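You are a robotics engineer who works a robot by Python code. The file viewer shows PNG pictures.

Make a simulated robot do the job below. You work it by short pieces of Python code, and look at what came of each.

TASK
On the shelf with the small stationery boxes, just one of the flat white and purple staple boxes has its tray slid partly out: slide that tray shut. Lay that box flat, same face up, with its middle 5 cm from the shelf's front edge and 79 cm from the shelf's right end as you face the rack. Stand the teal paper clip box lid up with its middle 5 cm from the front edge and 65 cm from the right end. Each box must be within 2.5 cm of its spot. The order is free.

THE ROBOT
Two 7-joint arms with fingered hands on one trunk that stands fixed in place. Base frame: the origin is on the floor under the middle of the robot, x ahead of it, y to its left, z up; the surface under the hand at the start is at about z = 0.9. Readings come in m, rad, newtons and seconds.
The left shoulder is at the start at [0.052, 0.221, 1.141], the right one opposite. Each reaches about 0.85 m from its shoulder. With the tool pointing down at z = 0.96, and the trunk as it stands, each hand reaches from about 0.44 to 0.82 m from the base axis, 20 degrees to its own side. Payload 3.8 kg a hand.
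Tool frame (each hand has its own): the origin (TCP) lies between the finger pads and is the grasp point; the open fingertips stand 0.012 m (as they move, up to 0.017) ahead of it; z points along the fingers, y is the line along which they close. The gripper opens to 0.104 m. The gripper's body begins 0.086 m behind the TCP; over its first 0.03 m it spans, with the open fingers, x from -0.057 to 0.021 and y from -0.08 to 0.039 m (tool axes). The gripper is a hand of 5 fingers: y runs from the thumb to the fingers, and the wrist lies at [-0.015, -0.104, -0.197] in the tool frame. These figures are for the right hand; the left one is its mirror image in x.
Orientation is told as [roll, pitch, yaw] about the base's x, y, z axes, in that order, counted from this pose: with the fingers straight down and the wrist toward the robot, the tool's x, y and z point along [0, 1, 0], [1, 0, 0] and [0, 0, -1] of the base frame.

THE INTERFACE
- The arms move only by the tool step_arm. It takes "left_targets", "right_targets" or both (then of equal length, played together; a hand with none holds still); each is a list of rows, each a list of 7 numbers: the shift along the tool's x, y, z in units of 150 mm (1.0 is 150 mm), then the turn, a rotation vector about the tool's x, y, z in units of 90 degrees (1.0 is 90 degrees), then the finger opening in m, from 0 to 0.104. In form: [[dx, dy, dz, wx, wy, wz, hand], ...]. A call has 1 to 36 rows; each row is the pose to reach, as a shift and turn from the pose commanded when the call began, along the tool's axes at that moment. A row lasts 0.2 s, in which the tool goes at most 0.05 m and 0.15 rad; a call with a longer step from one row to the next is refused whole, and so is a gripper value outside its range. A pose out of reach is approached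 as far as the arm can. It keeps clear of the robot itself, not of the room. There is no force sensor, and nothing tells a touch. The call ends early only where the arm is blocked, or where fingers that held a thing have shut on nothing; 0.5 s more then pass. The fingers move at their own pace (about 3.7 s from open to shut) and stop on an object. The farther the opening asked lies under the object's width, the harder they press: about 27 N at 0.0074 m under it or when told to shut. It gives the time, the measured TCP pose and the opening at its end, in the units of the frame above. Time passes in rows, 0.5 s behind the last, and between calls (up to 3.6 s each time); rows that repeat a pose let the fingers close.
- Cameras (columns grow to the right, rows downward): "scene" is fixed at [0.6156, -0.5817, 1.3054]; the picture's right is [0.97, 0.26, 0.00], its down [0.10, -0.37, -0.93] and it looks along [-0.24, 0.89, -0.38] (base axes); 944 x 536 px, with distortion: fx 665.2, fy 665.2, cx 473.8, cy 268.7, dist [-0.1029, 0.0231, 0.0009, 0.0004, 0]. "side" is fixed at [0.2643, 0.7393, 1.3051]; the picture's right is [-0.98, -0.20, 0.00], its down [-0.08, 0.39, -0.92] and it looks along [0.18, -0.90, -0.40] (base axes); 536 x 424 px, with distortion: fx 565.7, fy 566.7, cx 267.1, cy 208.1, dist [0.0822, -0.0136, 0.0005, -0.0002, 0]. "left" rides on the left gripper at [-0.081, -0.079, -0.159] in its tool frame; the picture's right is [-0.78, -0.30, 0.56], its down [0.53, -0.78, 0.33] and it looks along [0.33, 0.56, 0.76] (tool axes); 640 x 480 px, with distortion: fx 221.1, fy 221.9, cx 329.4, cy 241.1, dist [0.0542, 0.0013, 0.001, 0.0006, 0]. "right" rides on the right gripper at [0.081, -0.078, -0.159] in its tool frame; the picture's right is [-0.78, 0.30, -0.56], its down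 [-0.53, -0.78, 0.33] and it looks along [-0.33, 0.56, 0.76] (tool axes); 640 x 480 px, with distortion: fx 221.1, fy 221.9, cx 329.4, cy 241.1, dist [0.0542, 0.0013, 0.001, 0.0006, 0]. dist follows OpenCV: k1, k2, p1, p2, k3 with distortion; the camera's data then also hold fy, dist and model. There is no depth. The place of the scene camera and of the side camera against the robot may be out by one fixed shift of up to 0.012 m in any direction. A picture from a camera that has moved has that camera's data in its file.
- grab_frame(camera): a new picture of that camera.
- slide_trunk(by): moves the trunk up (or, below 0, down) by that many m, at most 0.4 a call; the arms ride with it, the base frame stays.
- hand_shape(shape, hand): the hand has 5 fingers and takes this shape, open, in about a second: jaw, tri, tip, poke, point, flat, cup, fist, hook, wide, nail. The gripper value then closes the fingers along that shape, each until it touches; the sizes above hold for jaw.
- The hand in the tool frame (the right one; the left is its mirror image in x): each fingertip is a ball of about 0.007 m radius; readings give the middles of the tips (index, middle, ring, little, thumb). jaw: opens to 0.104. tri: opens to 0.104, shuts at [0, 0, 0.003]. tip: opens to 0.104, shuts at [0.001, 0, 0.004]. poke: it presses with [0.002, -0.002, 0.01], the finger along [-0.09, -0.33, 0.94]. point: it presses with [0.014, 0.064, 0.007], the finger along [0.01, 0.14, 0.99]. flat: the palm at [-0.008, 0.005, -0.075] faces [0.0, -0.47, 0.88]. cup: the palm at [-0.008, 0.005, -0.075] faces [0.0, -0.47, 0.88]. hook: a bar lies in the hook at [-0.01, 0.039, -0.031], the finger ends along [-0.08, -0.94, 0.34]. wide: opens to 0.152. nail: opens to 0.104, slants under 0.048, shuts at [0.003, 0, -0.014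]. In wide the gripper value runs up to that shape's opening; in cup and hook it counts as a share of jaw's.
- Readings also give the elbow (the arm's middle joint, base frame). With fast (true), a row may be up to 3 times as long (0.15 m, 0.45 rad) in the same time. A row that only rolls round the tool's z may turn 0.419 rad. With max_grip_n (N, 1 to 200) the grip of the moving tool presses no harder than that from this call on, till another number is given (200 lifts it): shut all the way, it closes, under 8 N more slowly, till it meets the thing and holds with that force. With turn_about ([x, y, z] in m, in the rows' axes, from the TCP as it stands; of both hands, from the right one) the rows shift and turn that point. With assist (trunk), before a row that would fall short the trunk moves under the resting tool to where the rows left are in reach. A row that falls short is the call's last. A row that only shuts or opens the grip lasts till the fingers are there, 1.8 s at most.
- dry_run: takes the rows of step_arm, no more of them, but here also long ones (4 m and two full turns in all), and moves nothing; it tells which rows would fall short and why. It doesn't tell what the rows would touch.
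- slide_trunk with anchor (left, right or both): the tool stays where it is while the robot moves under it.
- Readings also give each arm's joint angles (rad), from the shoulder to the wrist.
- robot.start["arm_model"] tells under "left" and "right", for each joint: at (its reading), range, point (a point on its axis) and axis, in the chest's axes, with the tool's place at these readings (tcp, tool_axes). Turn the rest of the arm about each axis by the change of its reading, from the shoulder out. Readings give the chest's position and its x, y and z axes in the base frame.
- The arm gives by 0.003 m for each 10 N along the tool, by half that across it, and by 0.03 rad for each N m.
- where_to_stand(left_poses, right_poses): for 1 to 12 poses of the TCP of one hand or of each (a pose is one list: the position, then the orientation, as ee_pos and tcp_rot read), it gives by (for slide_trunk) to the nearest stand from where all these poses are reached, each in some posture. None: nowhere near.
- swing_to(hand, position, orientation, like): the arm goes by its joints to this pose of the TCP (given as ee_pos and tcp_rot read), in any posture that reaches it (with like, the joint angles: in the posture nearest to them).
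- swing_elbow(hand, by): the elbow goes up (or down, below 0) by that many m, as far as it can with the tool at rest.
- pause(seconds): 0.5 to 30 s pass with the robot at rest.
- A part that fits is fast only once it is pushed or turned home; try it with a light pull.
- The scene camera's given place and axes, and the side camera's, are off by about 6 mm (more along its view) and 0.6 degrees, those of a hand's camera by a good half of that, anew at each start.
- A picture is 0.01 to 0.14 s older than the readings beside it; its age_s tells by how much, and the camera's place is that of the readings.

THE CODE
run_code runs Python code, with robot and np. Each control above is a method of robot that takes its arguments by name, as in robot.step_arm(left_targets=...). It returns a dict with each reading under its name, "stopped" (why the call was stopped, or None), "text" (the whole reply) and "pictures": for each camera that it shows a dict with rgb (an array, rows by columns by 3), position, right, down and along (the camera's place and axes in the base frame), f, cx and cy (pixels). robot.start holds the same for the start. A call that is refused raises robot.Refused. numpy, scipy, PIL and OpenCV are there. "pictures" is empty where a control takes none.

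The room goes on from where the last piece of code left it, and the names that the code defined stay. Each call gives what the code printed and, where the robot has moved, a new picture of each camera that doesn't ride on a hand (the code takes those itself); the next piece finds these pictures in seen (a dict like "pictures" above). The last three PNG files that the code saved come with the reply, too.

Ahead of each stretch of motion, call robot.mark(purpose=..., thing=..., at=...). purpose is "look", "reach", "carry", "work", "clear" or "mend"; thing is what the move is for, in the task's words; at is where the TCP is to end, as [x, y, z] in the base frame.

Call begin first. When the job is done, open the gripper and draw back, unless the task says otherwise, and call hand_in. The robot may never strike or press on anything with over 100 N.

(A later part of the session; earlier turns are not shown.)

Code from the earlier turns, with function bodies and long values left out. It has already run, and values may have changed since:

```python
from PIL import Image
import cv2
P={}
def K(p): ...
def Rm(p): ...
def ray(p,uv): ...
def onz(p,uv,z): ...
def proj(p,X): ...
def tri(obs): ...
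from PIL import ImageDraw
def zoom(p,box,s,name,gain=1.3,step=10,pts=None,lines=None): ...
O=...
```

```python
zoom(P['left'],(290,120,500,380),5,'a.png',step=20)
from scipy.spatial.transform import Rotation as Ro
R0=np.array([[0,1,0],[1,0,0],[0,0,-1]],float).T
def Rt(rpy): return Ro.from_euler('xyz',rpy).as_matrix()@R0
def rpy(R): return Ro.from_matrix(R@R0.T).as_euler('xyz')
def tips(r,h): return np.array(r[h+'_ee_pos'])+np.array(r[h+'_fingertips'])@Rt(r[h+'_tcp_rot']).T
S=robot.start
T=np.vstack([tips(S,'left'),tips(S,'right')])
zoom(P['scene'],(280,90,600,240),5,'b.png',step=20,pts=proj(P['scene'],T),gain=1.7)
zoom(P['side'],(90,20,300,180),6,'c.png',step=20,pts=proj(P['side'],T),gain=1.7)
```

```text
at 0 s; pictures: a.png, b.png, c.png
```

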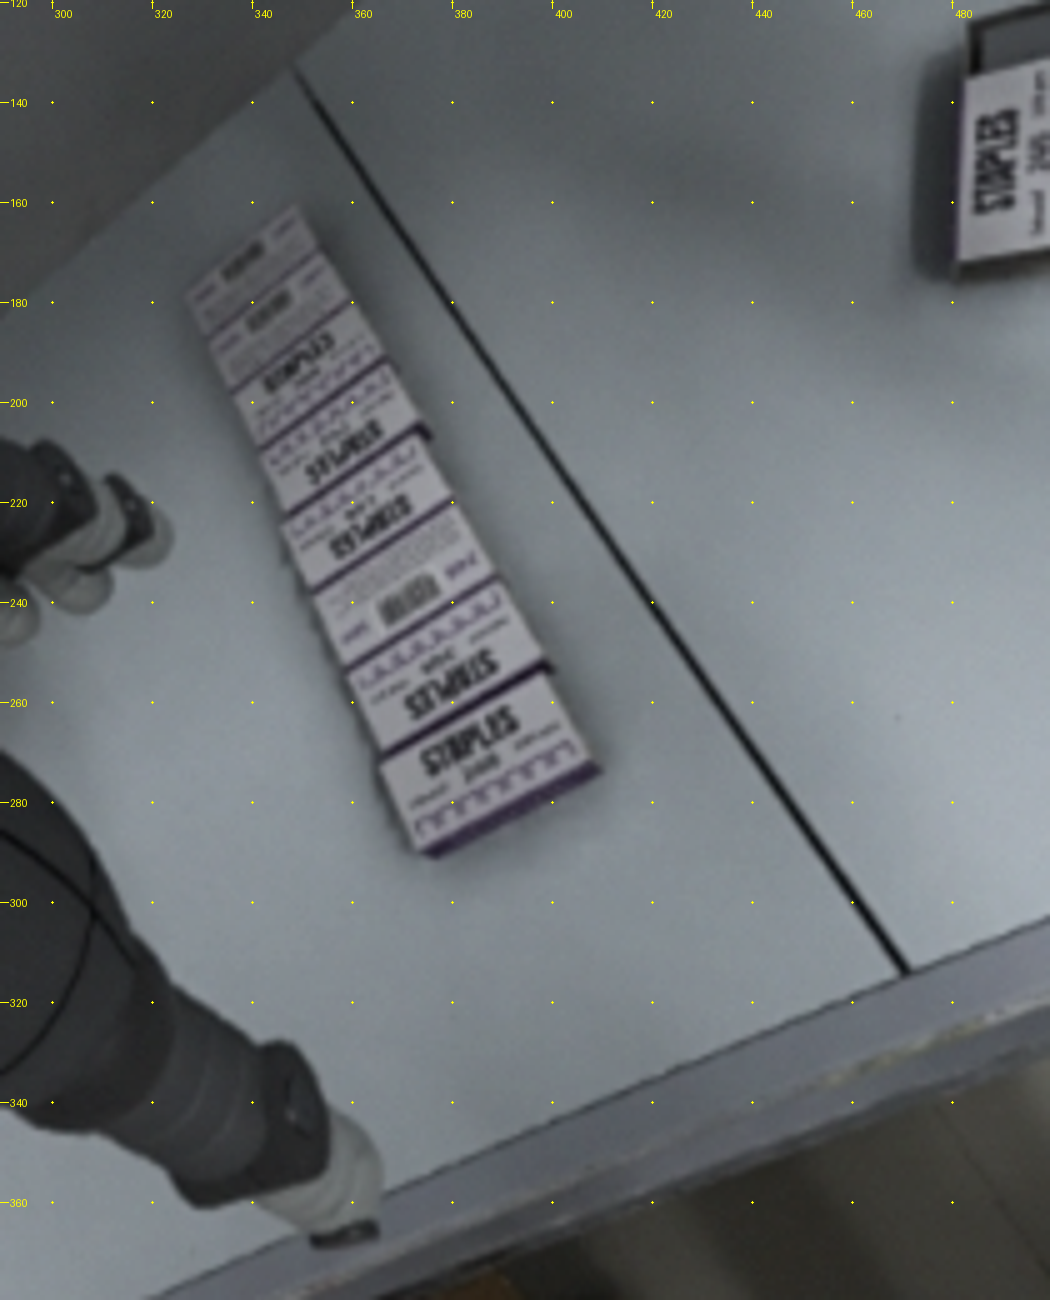

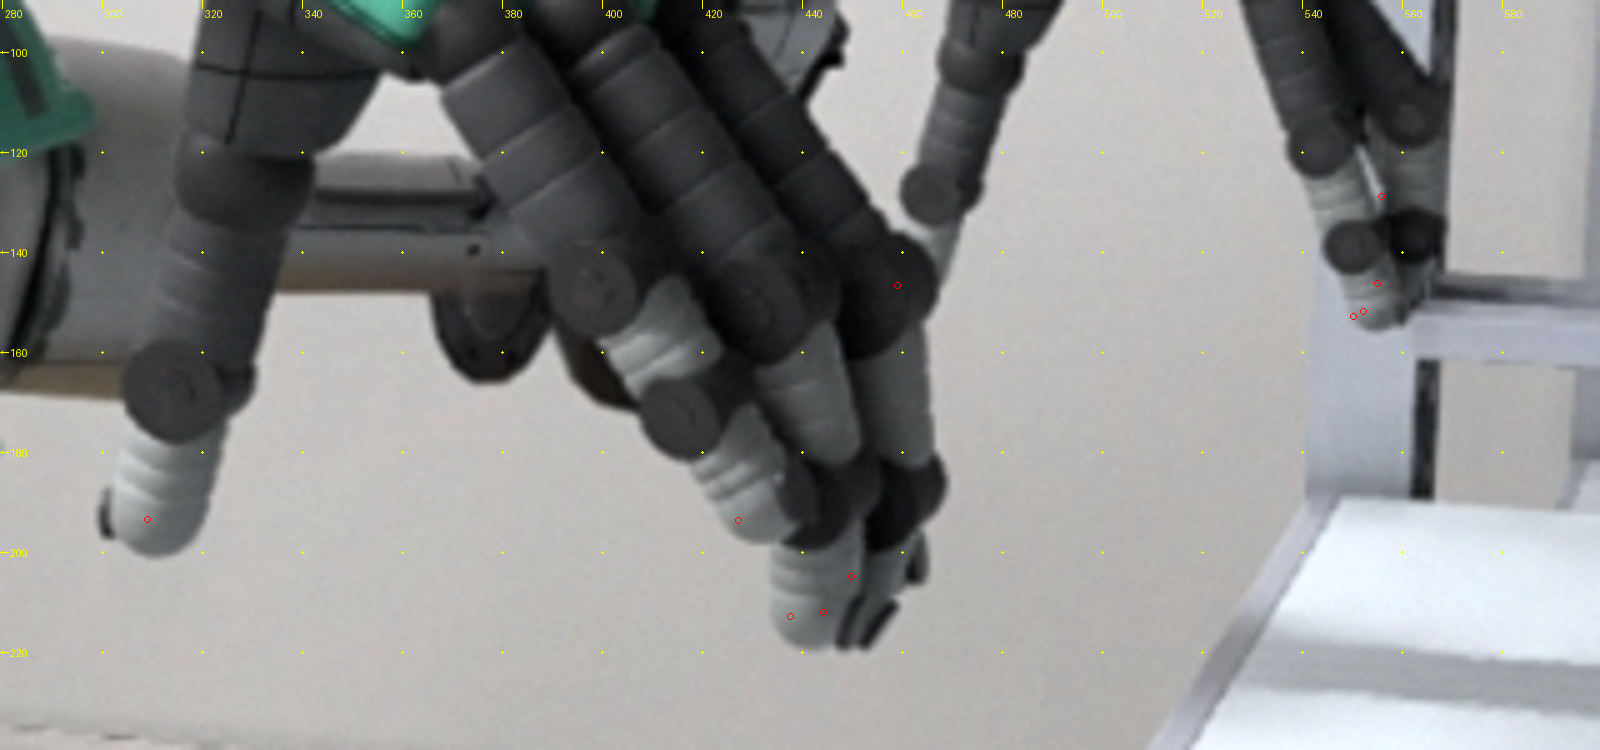

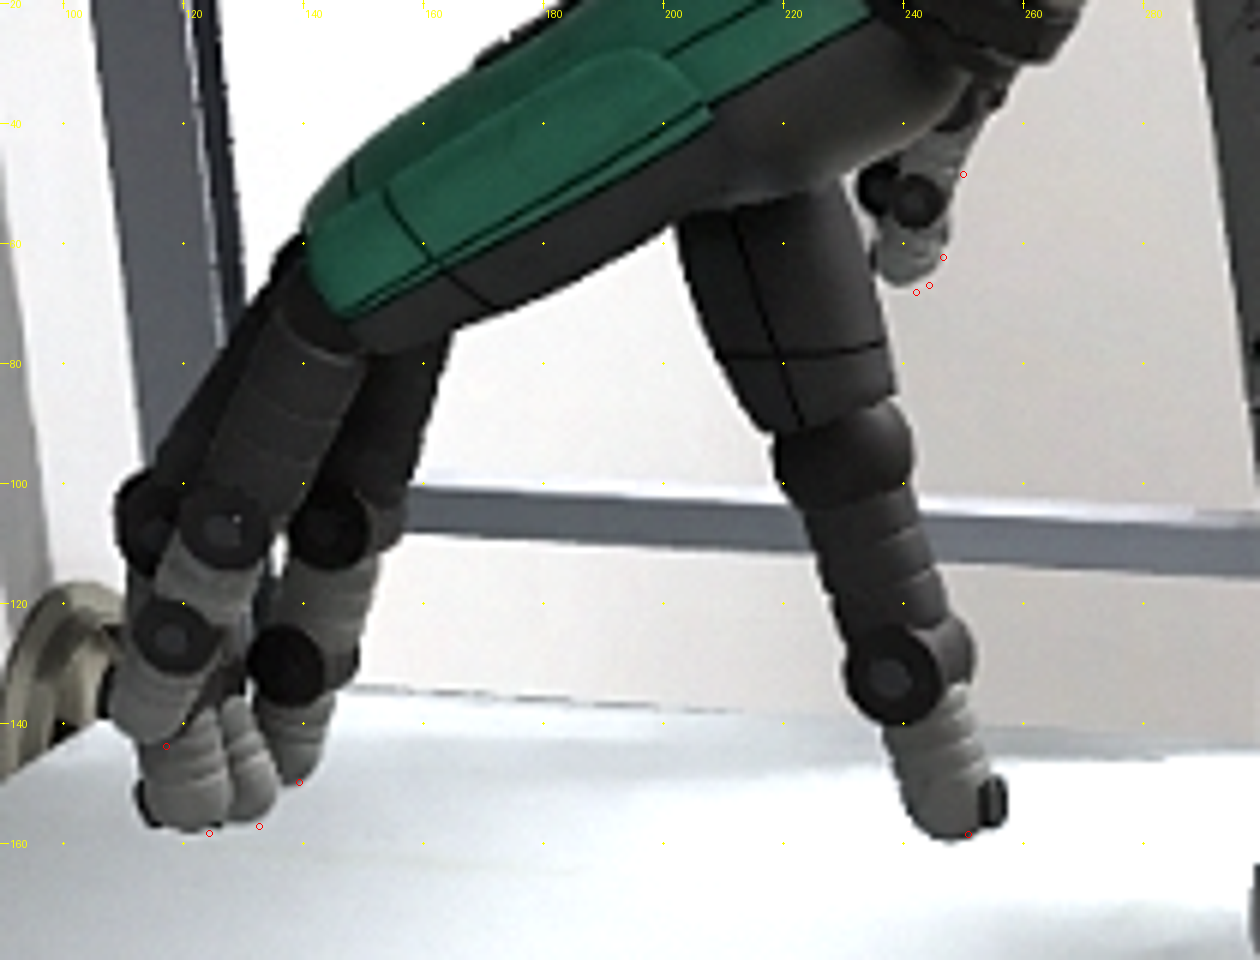

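```python
zoom(P['left'],(250,190,390,380),6,'a.png',step=10,pts=proj(P['left'],T[:5]),gain=1.7)
zoom(P['right'],(280,190,420,380),6,'b.png',step=10,pts=proj(P['right'],T[5:]),gain=1.7)
print(proj(P['left'],T[:5]),proj(P['right'],T[5:]))
zoom(P['left'],(120,380,260,480),8,'c.png',step=10,gain=1.5)
```

```text
[[319.5962 228.4087]
 [308.6379 238.1223]
 [294.4302 244.5285]
 [270.4602 248.3368]
 [359.0684 356.2488]] [[338.0294 229.37  ]
 [349.7323 237.8564]
 [364.0543 244.824 ]
 [387.7919 248.9647]
 [300.6793 355.3186]]
at 0 s; pictures: a.png, b.png, c.png
```

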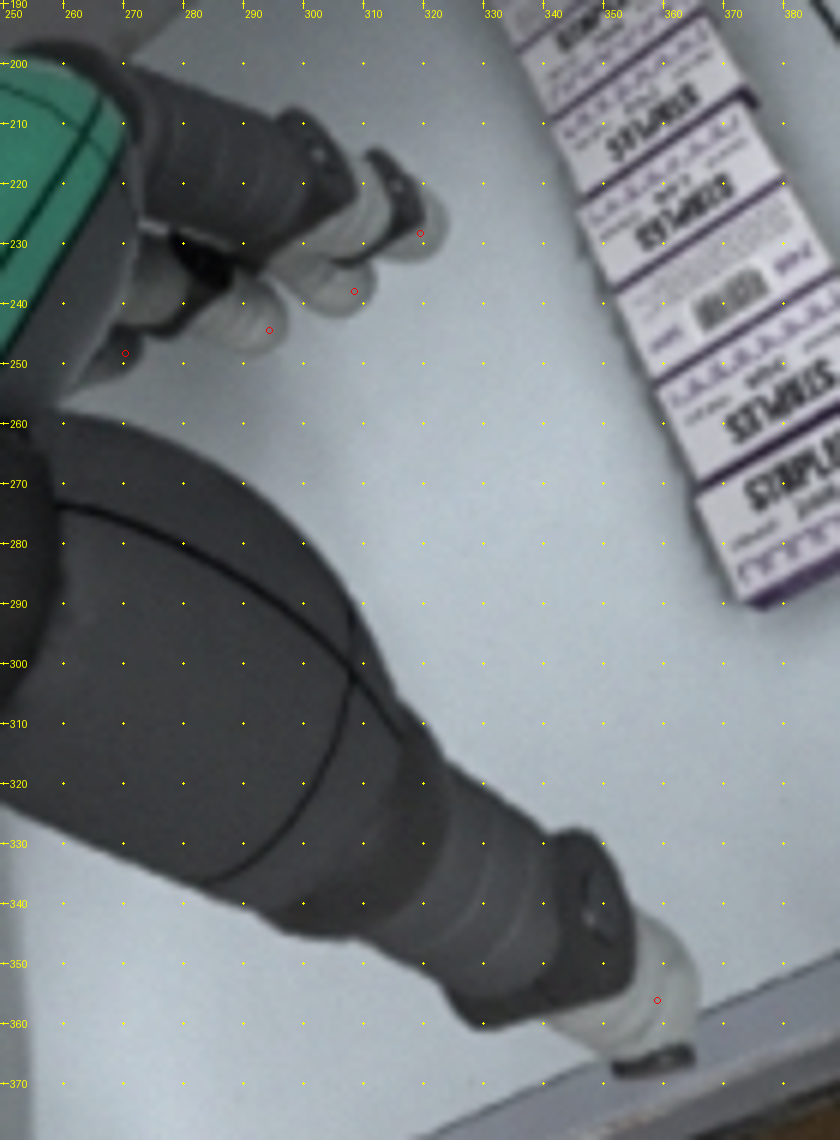

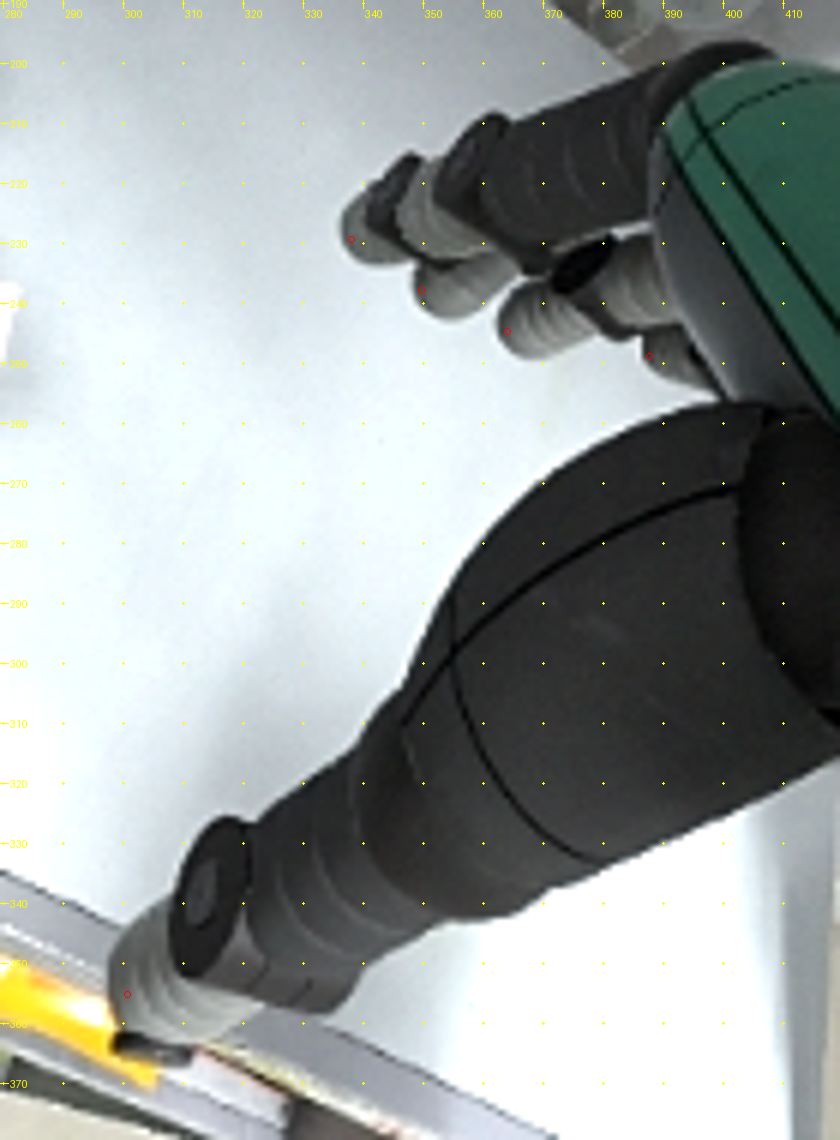

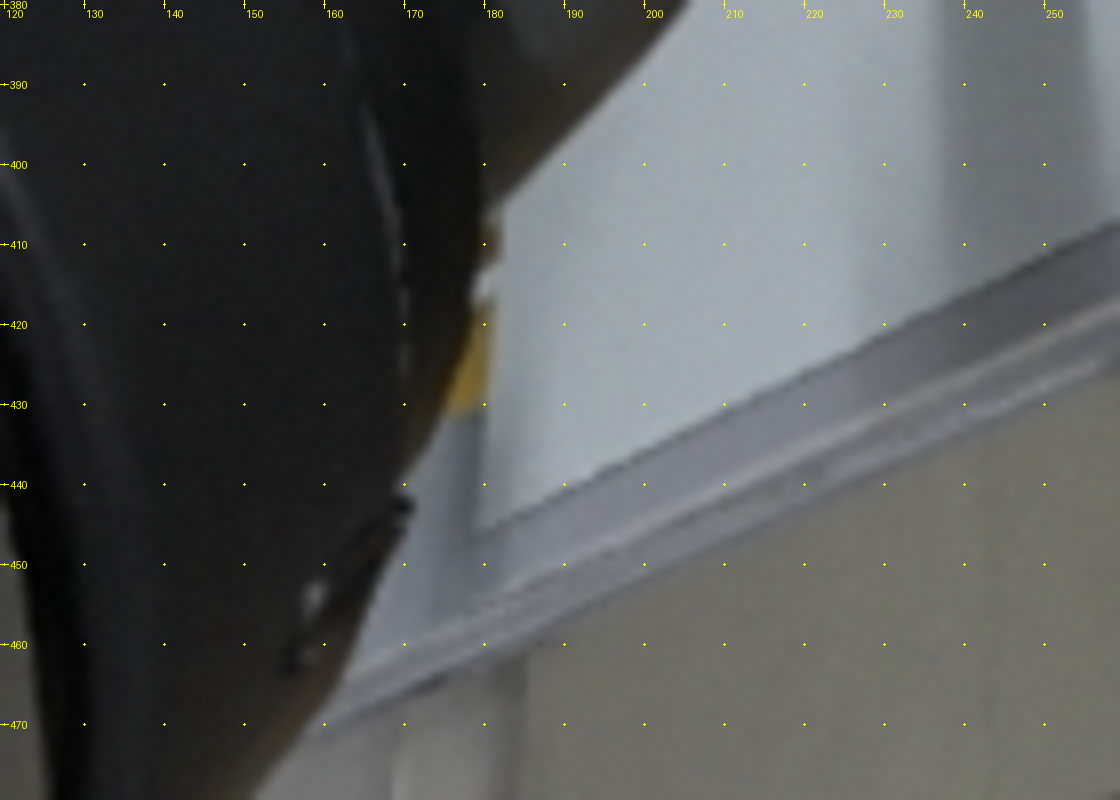

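```python
from scipy.optimize import least_squares
O.update({
'Sf':dict(scene=(460.3,334),side=(250.3,308.5),right=(45,232.3),left=(471,314.3)),
'Sr':dict(scene=(878.5,383.7),right=(246.5,83),left=(348.3,133.3)),
'R1':dict(scene=(535,316.5),side=(170.5,308.5),right=(68.5,160.5),left=(408,271.3)),
'R2':dict(scene=(543.3,295.7),side=(149,343.3),left=(372.5,289.7)),
'R3':dict(scene=(784.5,347),right=(211,82.3),left=(348.5,160.5)),
'R4':dict(scene=(777,323),right=(177,53.5),left=(326,177.5)),
'Lf':dict(scene=(547.3,188.8),left=(178.7,446.5)),
})
FT=[('left',0,(317.3,226.3)),('left',1,(305.5,235.5)),('left',2,(290.7,242)),('left',4,(356.5,354.5)),
('right',5,(343,227)),('right',6,(355,236)),('right',7,(369,242.7)),('right',9,(307,353)),
('scene',9,(310.8,191.5)),('scene',7,(442,210.5)),('scene',8,(431.5,189)),('scene',0,(555,149.7)),
('side',4,(247.5,151.7)),('side',2,(121.3,150.7)),('side',1,(128.5,149.5)),('side',0,(137,143.5)),('side',3,(114,135.7)),('side',5,(240,62.7))]
cams=['scene','side','left','right']
def corr(p,d):
    q=dict(p);M=Rm(p);q['position']=np.array(p['position'])+M.T@d[:3]
    M2=Ro.from_rotvec(d[3:]).as_matrix()@M;q['right'],q['down'],q['along']=M2;return q
keys=list(O)
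X0=np.array([tri([(P[c],np.array(uv)) for c,uv in O[k].items()])[0] for k in keys])
groups=[['Sf','Sr','Lf','Ab','T1b','T2b'],['A','B','C','D','R1','R2','R3','R4'],['T1','T2','T3','T4'],['W1','W2','W3','W4']]
def res(v):
    D=v[:24].reshape(4,6);X=v[24:].reshape(-1,3);Q={c:corr(P[c],D[i]) for i,c in enumerate(cams)}
    r=[]
    for c in cams:
        idx=[i for i,k in enumerate(keys) if c in O[k]]
        r+=list(((proj(Q[c],X[idx])-np.array([O[keys[i]][c] for i in idx]))/0.5).ravel())
    for c,i,uv in FT: r+=list((proj(Q[c],T[i])[0]-uv)/1.2)
    for i in range(4):
        s=(0.008,0.0105) if i<2 else (0.003,0.006)
        r+=list(D[i,:3]/s[0])+list(D[i,3:]/s[1])
    for g in groups:
        z=np.array([X[keys.index(k),2] for k in g]); r+=list((z-z.mean())/0.0007)
    return np.array(r)
sol=least_squares(res,np.r_[np.zeros(24),X0.ravel()],loss='soft_l1',x_scale=0.005)
D=dict(zip(cams,sol.x[:24].reshape(4,6)));X=dict(zip(keys,sol.x[24:].reshape(-1,3)))
print(sol.cost,len(sol.fun),D)
for k in keys: print(k,X[k])
Q={c:corr(P[c],D[c]) for c in cams}
zs=np.mean([X[k][2] for k in groups[0]]);print('zs',zs)
for c,uvs in dict(right=[(415,401),(415.3,408.5),(416.5,385),(419.5,318),(0,229.5),(0,214),(340,373.5),(340,363)],side=[(150,134.3),(200,137.7),(206,423),(221,423),(283.5,250),(273,250)],scene=[(541,189),(420,378),(420,400),(782,206)],left=[(178,454.5),(256,417.5),(256,407.5)]).items():
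    for uv in uvs: print(c,uv,onz(Q[c],uv,zs))
```

```text
29.34583076096007 254 {'scene': array([-0.0018,  0.0004,  0.0077,  0.0024,  0.0027,  0.0001]), 'side': array([-0.0008,  0.0054,  0.0037,  0.002 , -0.0052,  0.0001]), 'left': array([ 0.0018,  0.0017,  0.0011,  0.0023, -0.0042,  0.0009]), 'right': array([-0.0038,  0.0029, -0.0018, -0.0042,  0.0061, -0.0027])}
A [ 0.5546 -0.0089  0.9162]
B [0.5751 0.0203 0.9167]
C [ 0.6318 -0.0192  0.9161]
D [ 0.6109 -0.048   0.9164]
E [ 0.6513 -0.0323  0.9154]
F [ 0.6311 -0.0606  0.9157]
Ab [ 0.5552 -0.0097  0.9009]
T1 [ 0.4428 -0.0521  0.9303]
T2 [ 0.4505 -0.015   0.93  ]
T3 [ 0.5006 -0.0258  0.93  ]
T4 [ 0.4928 -0.0633  0.9302]
T1b [ 0.4424 -0.0521  0.9009]
T2b [ 0.4504 -0.0157  0.901 ]
W1 [ 0.5096 -0.061   0.9303]
W2 [ 0.5463 -0.0533  0.9304]
W3 [ 0.5574 -0.1035  0.9306]
W4 [ 0.5203 -0.1116  0.9305]
Sf [0.4003 0.1502 0.9003]
Sr [0.8983 0.1512 0.9002]
R1 [0.489  0.1927 0.9164]
R2 [0.4889 0.2603 0.9161]
R3 [0.7954 0.184  0.9165]
R4 [0.7968 0.2523 0.9162]
Lf [0.399  0.8619 0.9008]
zs 0.9006939207016061
right (415, 401) [ 0.3996 -0.5571  0.9007]
right (415.3, 408.5) [ 0.3863 -0.5592  0.9007]
right (416.5, 385) [ 0.4316 -0.5597  0.9007]
right (419.5, 318) [ 0.5934 -0.5576  0.9007]
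right (0, 229.5) [0.3856 0.176  0.9007]
right (0, 214) [0.4004 0.1886 0.9007]
right (340, 373.5) [ 0.3841 -0.3371  0.9007]
right (340, 363) [ 0.4008 -0.3313  0.9007]
side (150, 134.3) [ 0.8161 -0.5603  0.9007]
side (200, 137.7) [ 0.6854 -0.5577  0.9007]
side (206, 423) [0.3995 0.3443 0.9007]
side (221, 423) [0.3857 0.3417 0.9007]
side (283.5, 250) [ 0.3852 -0.0115  0.9007]
side (273, 250) [ 0.4008 -0.0084  0.9007]
scene (541, 189) [0.3853 0.8576 0.9007]
scene (420, 378) [0.3854 0.0356 0.9007]
scene (420, 400) [ 0.4001 -0.0066  0.9007]
scene (782, 206) [0.9005 0.8693 0.9007]
left (178, 454.5) [0.3856 0.8618 0.9007]
left (256, 417.5) [0.3861 0.5997 0.9007]
left (256, 407.5) [0.4016 0.5976 0.9007]
at 0 s; pictures: none, as the robot has not moved
```

```python
from scipy.spatial.transform import Slerp
from scipy.interpolate import CubicSpline
cmd={h:(np.array(S[h+'_ee_pos']),Rt(S[h+'_tcp_rot'])) for h in ['left','right']}
grip={'left':0.104,'right':0.104}
def Y(deg): return Rt([0,0,np.radians(deg)])
def rows(h,poses):
    p0,Ra=cmd[h]
    return [[*map(float,Ra.T@(np.array(p)-p0)/0.15),*map(float,Ro.from_matrix(Ra.T@R).as_rotvec()/(np.pi/2)),float(g)] for p,R,g in poses]
tc=np.mean([X[k] for k in ['T1','T2','T3','T4']],0)
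d=(X['T3']-X['T2'])+(X['T4']-X['T1']); tyaw=np.degrees(np.arctan2(d[1],d[0]))
sc=np.mean([X[k] for k in 'ABEF'],0); d=X['E']+X['F']-X['A']-X['B']; syaw=np.degrees(np.arctan2(d[1],d[0]))
print(tc,tyaw,sc,syaw,np.linalg.norm(d)/2)
r=robot.dry_run(right_targets=rows('right',[([tc[0],tc[1],0.975],Y(tyaw+90),0.07),([tc[0],tc[1],0.922],Y(tyaw+90),0.07),([0.455,0.03,0.96],Y(84),0.07),([0.44,0.091,0.922],Y(90),0.07),([0.44,0.091,0.98],Y(90),0.07),([0.43,-0.2,1.06],Y(60),0.07)]));print(r['text'])
r=robot.dry_run(left_targets=rows('left',[([sc[0],sc[1],0.965],Y(syaw),0.104),([sc[0],sc[1],0.918],Y(syaw),0.104),([0.52,0.1,0.98],Y(-60),0.07),([0.44,0.231,0.96],Y(-90),0.07),([0.44,0.231,0.918],Y(-90),0.07),([0.44,0.25,1.05],Y(-90),0.07)]));print(r['text'])
```

```text
[ 0.4717 -0.0391  0.9301] -12.37626940811153 [ 0.603  -0.0204  0.916 ] -34.32134195281998 0.09248317902915672
every row is in reach
right fingertips at the last pose, as now bent (base frame): [[0.454, -0.147, 1.057], [0.469, -0.155, 1.056], [0.484, -0.163, 1.06], [0.496, -0.172, 1.079], [0.401, -0.251, 1.058]]
every row is in reach
left fingertips at the last pose, as now bent (base frame): [[0.435, 0.192, 1.048], [0.452, 0.191, 1.047], [0.469, 0.19, 1.051], [0.484, 0.193, 1.07], [0.441, 0.309, 1.048]]
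at 0 s; pictures: scene, side
```

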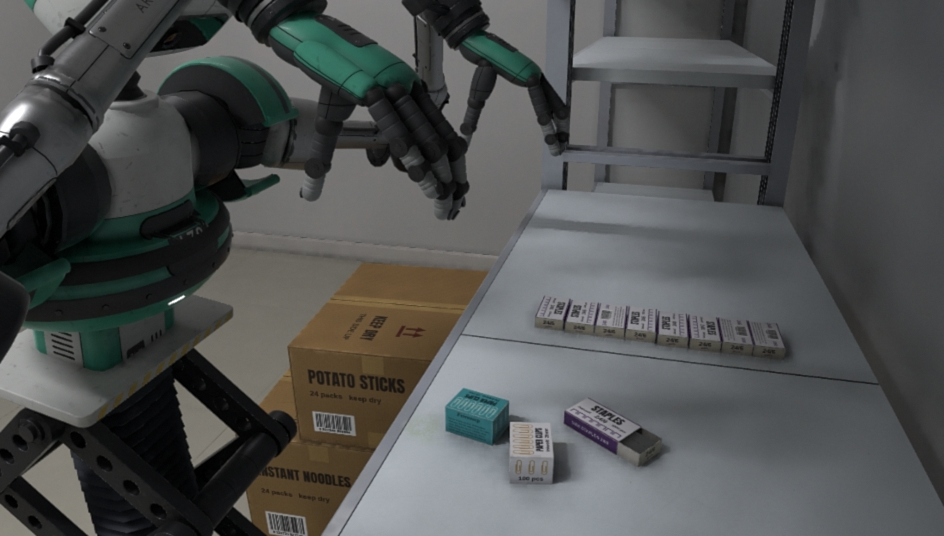

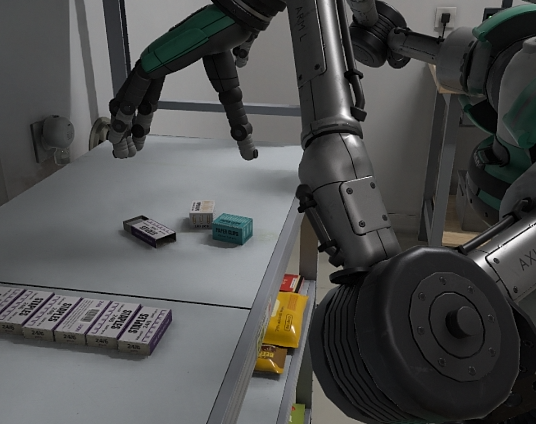

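```python
def ease(n):
    t=np.arange(1,n+1)/n; return 0.5-0.5*np.cos(np.pi*t)
from math import comb
def path(h,ctrl,R1,g,n,rot_span=(0,1)):
    p0,Ra=cmd[h]; C=np.array([p0,*ctrl],float); m=len(C)-1
    u=np.linspace(0,1,400); B=sum(comb(m,i)*(u**i*(1-u)**(m-i))[:,None]*C[i] for i in range(m+1))
    L=np.r_[0,np.cumsum(np.linalg.norm(np.diff(B,axis=0),axis=1))]+u*1e-9; L/=L[-1]
    sl=Slerp([0,1],Ro.from_matrix([Ra,R1])); out=[]
    for s in ease(n):
        p=np.array([np.interp(s,L,B[:,k]) for k in range(3)])
        a=np.clip((s-rot_span[0])/(rot_span[1]-rot_span[0]),0,1)
        out.append((p,sl(a).as_matrix(),g))
    return out
last=None
def go(left=None,right=None,**kw):
    global last
    a={}
    for h,ps in (('left',left),('right',right)):
        if ps: a[h+'_targets']=rows(h,ps)
    r=robot.step_arm(**a,**kw); last=r
    for h,ps in (('left',left),('right',right)):
        if ps:
            cmd[h]=(np.array(ps[-1][0]),ps[-1][1]); grip[h]=ps[-1][2]
            print(h,'cmd',cmd[h][0],rpy(cmd[h][1]))
    print(r['stopped']);print(r['text']); return r
def pic(c): return corr(robot.grab_frame(camera=c)['pictures'][c],D[c])
def outline(p,ks): return proj(p,np.array([X[k] for k in ks+ks[:1]]))
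BOX=[list('ABCD'),list('DCEF'),['T1','T2','T3','T4'],['W1','W2','W3','W4']]
Rg=Y(tyaw+90); pg=np.array([tc[0],tc[1],0.9235])-0.004*Rg[:,0]
robot.mark(purpose='reach',thing='teal paper clip box',at=pg.tolist())
r=go(right=path('right',[pg+[0,0,0.13],pg+[0,0,0.04]],Rg,0.068,16))
p=pic('right'); zoom(p,(150,120,510,400),4,'a.png',step=20,lines=[outline(p,b) for b in BOX],pts=proj(p,tips(r,'right')))
```

```text
right cmd [ 0.4756 -0.0399  0.9635] [0.     0.     1.3548]
None
clock: 3.6
left_ee_pos: [0.4425, 0.2249, 1.1316]
left_tcp_rot: [0.0, 0.003, 0.003]
left_finger_gap: 0.1037
left_shape: jaw
left_fingertips: [[-0.0052, 0.0585, 0.0019], [0.0116, 0.0587, 0.0043], [0.028, 0.0597, 0.0003], [0.0437, 0.0576, -0.019], [0.0001, -0.059, 0.0021]]
left_joint angles: [1.325, 0.909, -0.454, 2.168, 1.173, -2.012, 0.829]
left_elbow: [0.239, 0.4427, 1.0898]
right_ee_pos: [0.4749, -0.0406, 0.9632]
right_tcp_rot: [0.001, 0.003, 1.356]
right_finger_gap: 0.0675
right_shape: jaw
right_fingertips: [[0.0068, 0.0415, 0.0038], [-0.0106, 0.0408, 0.0039], [-0.0269, 0.0409, -0.0004], [-0.0419, 0.0418, -0.0122], [0.0004, -0.0422, 0.0032]]
right_joint angles: [1.346, 0.73, -1.065, 1.847, 1.576, -1.271, -0.342]
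right_elbow: [0.2787, -0.3962, 1.063]
right joints allow a turn about the tool's z of: [3.491, -2.618]
trunk travel left (down, up): [-0.219, 0.237]
chest position: [0.0129, -0.0003, 1.1453]
chest axes: [[0.9888, 0.0, -0.1491], [0.0, 1.0, 0.0], [0.1491, 0.0, 0.9888]]
at 4 s; pictures: scene, side, a.png
```

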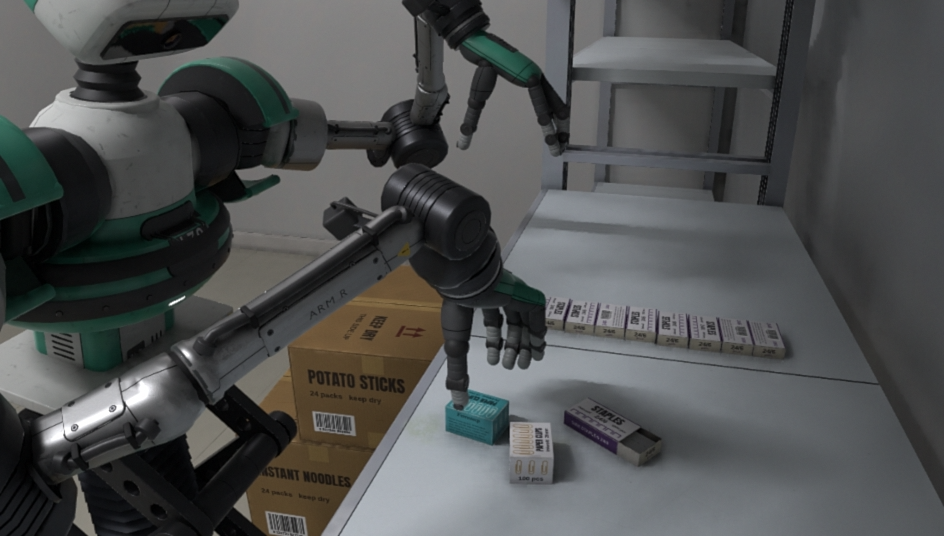

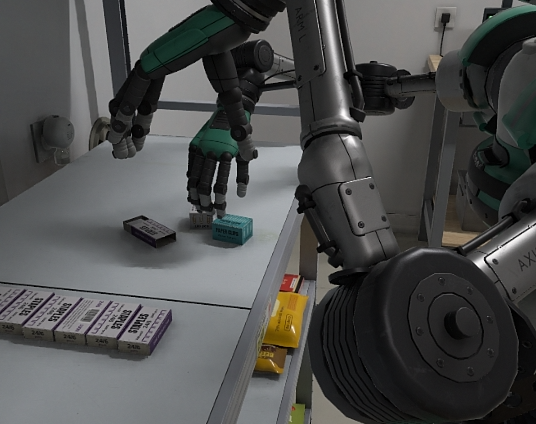

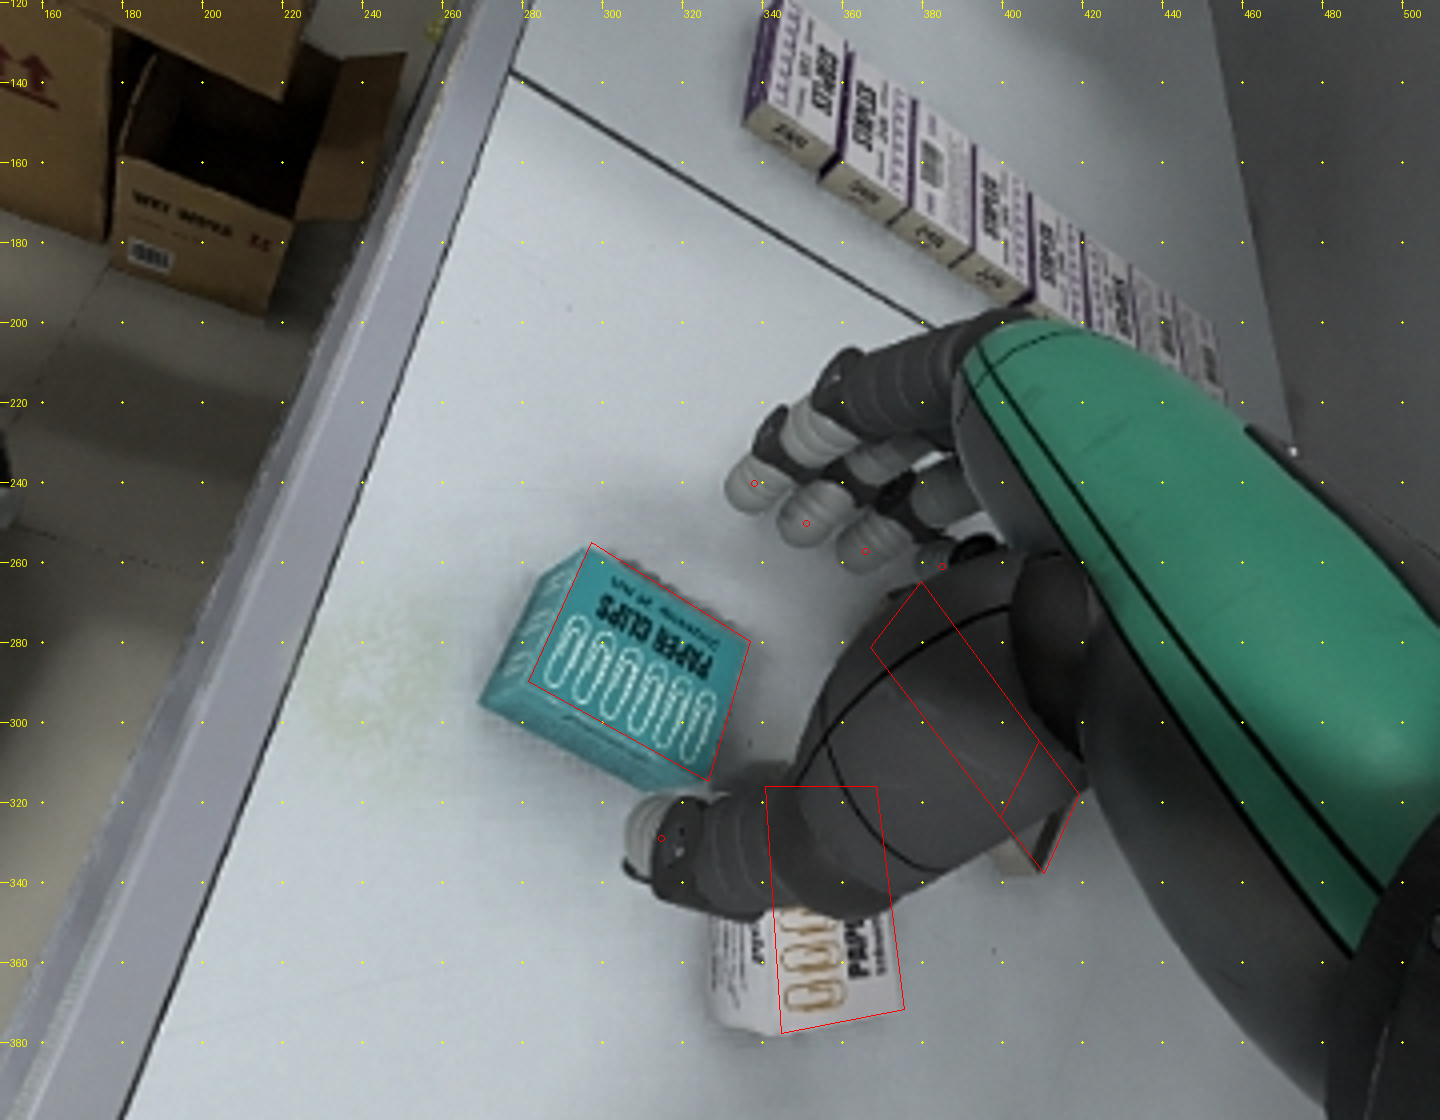

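```python
pg[2]=0.920
robot.mark(purpose='reach',thing='teal paper clip box',at=pg.tolist())
r=go(right=path('right',[pg],Rg,0.056,5)+[(pg,Rg,0.031)],max_grip_n=8)
p=pic('right'); zoom(p,(230,190,430,370),6,'a.png',step=20,lines=[outline(p,b) for b in BOX[2:3]],pts=proj(p,tips(r,'right')))
```

```text
right cmd [ 0.4756 -0.0399  0.92  ] [0.     0.     1.3548]
None
clock: 6.6
left_ee_pos: [0.4424, 0.2248, 1.1316]
left_tcp_rot: [0.0, 0.003, 0.003]
left_finger_gap: 0.1037
left_shape: jaw
left_fingertips: [[-0.0052, 0.0585, 0.0019], [0.0116, 0.0587, 0.0043], [0.028, 0.0597, 0.0003], [0.0437, 0.0576, -0.019], [0.0001, -0.059, 0.0021]]
left_joint angles: [1.325, 0.909, -0.454, 2.168, 1.173, -2.012, 0.829]
left_elbow: [0.239, 0.4427, 1.0898]
right_ee_pos: [0.4761, -0.0396, 0.921]
right_tcp_rot: [0.001, 0.0, 1.354]
right_finger_gap: 0.0334
right_shape: jaw
right_fingertips: [[0.0058, 0.0226, 0.0045], [-0.0111, 0.0237, 0.003], [-0.0282, 0.0177, 0.002], [-0.0432, 0.0199, -0.012], [0.0003, -0.025, 0.0032]]
right_joint angles: [1.269, 0.738, -1.096, 1.843, 1.52, -1.203, -0.379]
right_elbow: [0.2692, -0.3975, 1.0514]
right joints allow a turn about the tool's z of: [3.142, -2.618]
trunk travel left (down, up): [-0.219, 0.237]
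chest position: [0.0128, -0.0004, 1.1453]
chest axes: [[0.9888, 0.0, -0.1491], [0.0, 1.0, 0.0], [0.1491, 0.0, 0.9888]]
at 7 s; pictures: scene, side, a.png
```

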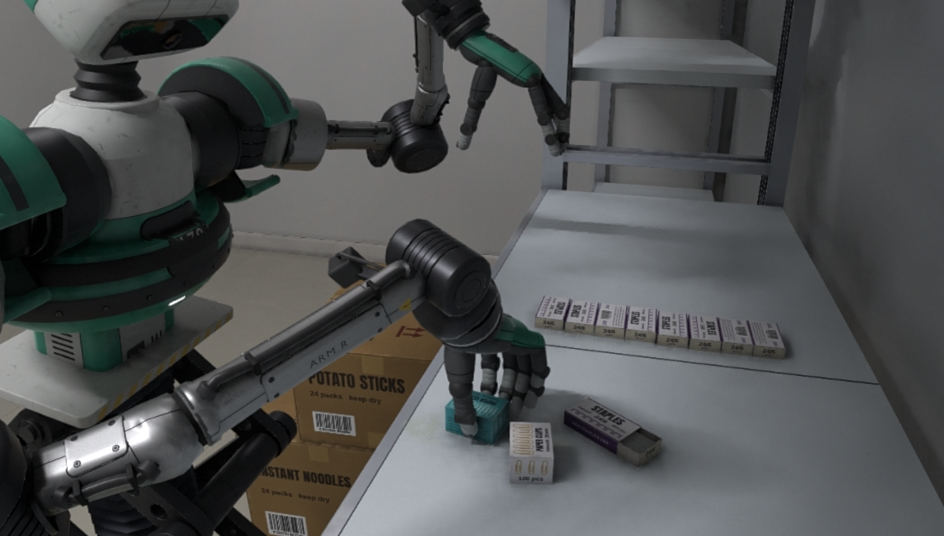

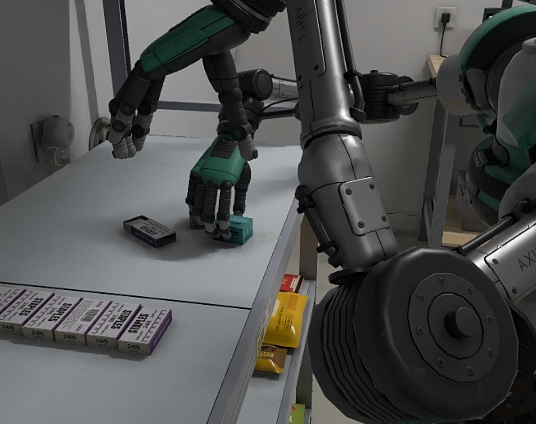

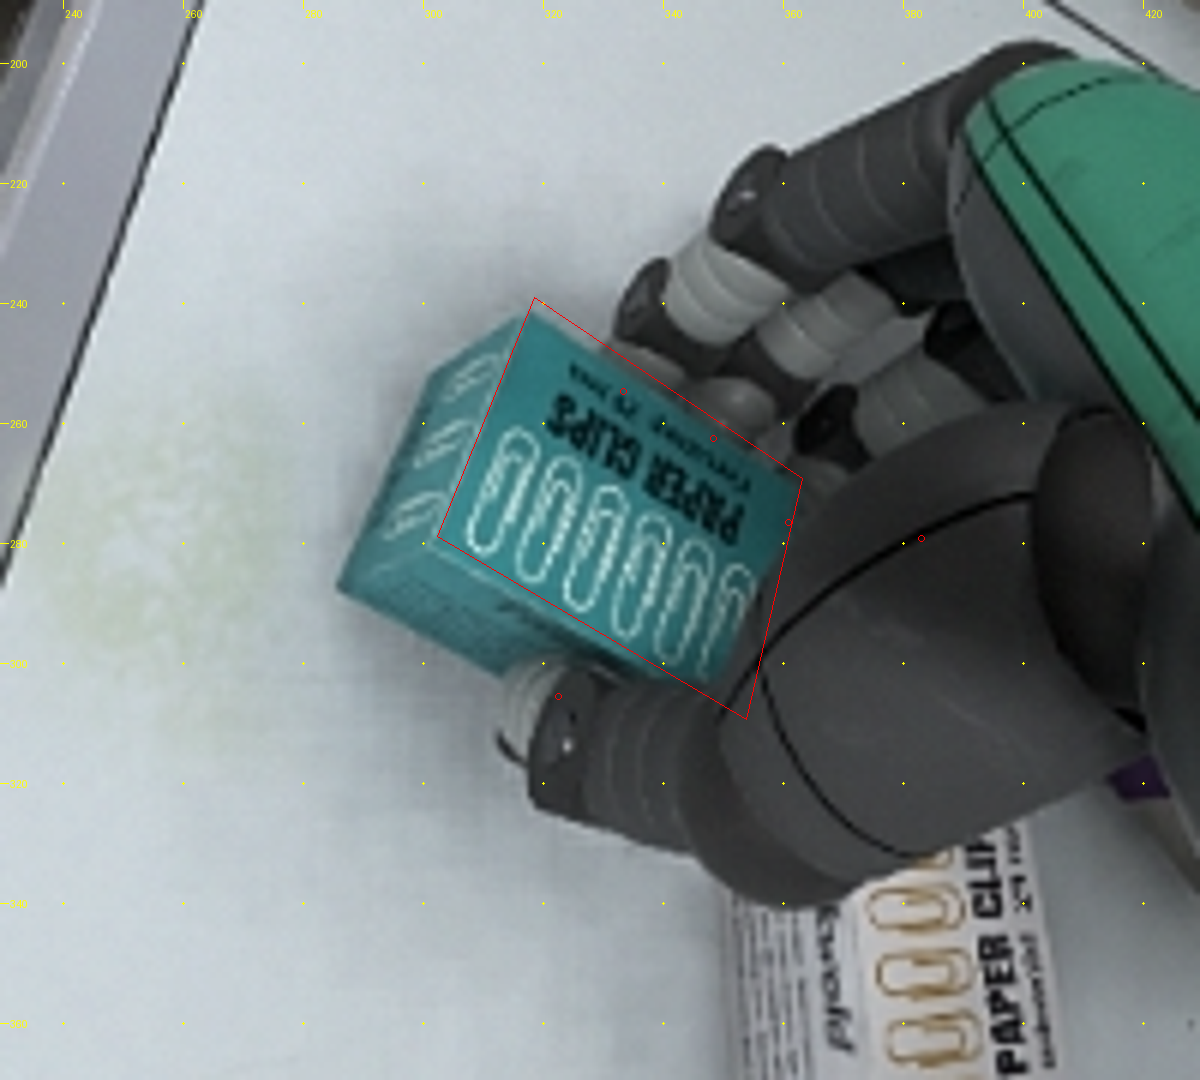

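```python
YR=-0.559; XT=0.441
Rp=Y(90); pp=np.array([XT,YR+0.65,0.920])-0.004*Rp[:,0]+0.001*Rp[:,1]
robot.mark(purpose='carry',thing='teal paper clip box',at=pp.tolist())
up=np.array([0,0,1.])
r=go(right=path('right',[pg+0.03*up,pg+0.045*up,pp+0.045*up,pp+0.03*up,pp],Rp,0.031,14,rot_span=(0.12,0.85)))
p=pic('right'); zoom(p,(230,190,430,370),6,'a.png',step=10,pts=proj(p,tips(r,'right')))
```

```text
right cmd [0.445 0.092 0.92 ] [0.     0.     1.5708]
None
clock: 9.7
left_ee_pos: [0.442, 0.2247, 1.132]
left_tcp_rot: [0.0, 0.003, 0.003]
left_finger_gap: 0.1037
left_shape: jaw
left_fingertips: [[-0.0052, 0.0585, 0.0019], [0.0116, 0.0587, 0.0043], [0.028, 0.0597, 0.0003], [0.0437, 0.0576, -0.019], [0.0001, -0.059, 0.0021]]
left_joint angles: [1.321, 0.911, -0.454, 2.169, 1.173, -2.011, 0.831]
left_elbow: [0.2392, 0.4452, 1.0924]
right_ee_pos: [0.446, 0.0913, 0.9199]
right_tcp_rot: [-0.005, 0.002, 1.571]
right_finger_gap: 0.0331
right_shape: jaw
right_fingertips: [[0.0058, 0.0226, 0.0045], [-0.0111, 0.0237, 0.003], [-0.0263, 0.018, 0.0008], [-0.0432, 0.0199, -0.012], [0.0003, -0.025, 0.0032]]
right_joint angles: [1.335, 0.368, -1.197, 1.682, 1.459, -1.22, -0.384]
right_elbow: [0.3193, -0.3014, 1.044]
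right joints allow a turn about the tool's z of: [2.618, -2.269]
trunk travel left (down, up): [-0.219, 0.237]
chest position: [0.0117, 0.0004, 1.1467]
chest axes: [[0.989, 0.0, -0.1478], [0.0, 1.0, -0.0001], [0.1478, 0.0001, 0.989]]
at 10 s; pictures: scene, side, a.png
```

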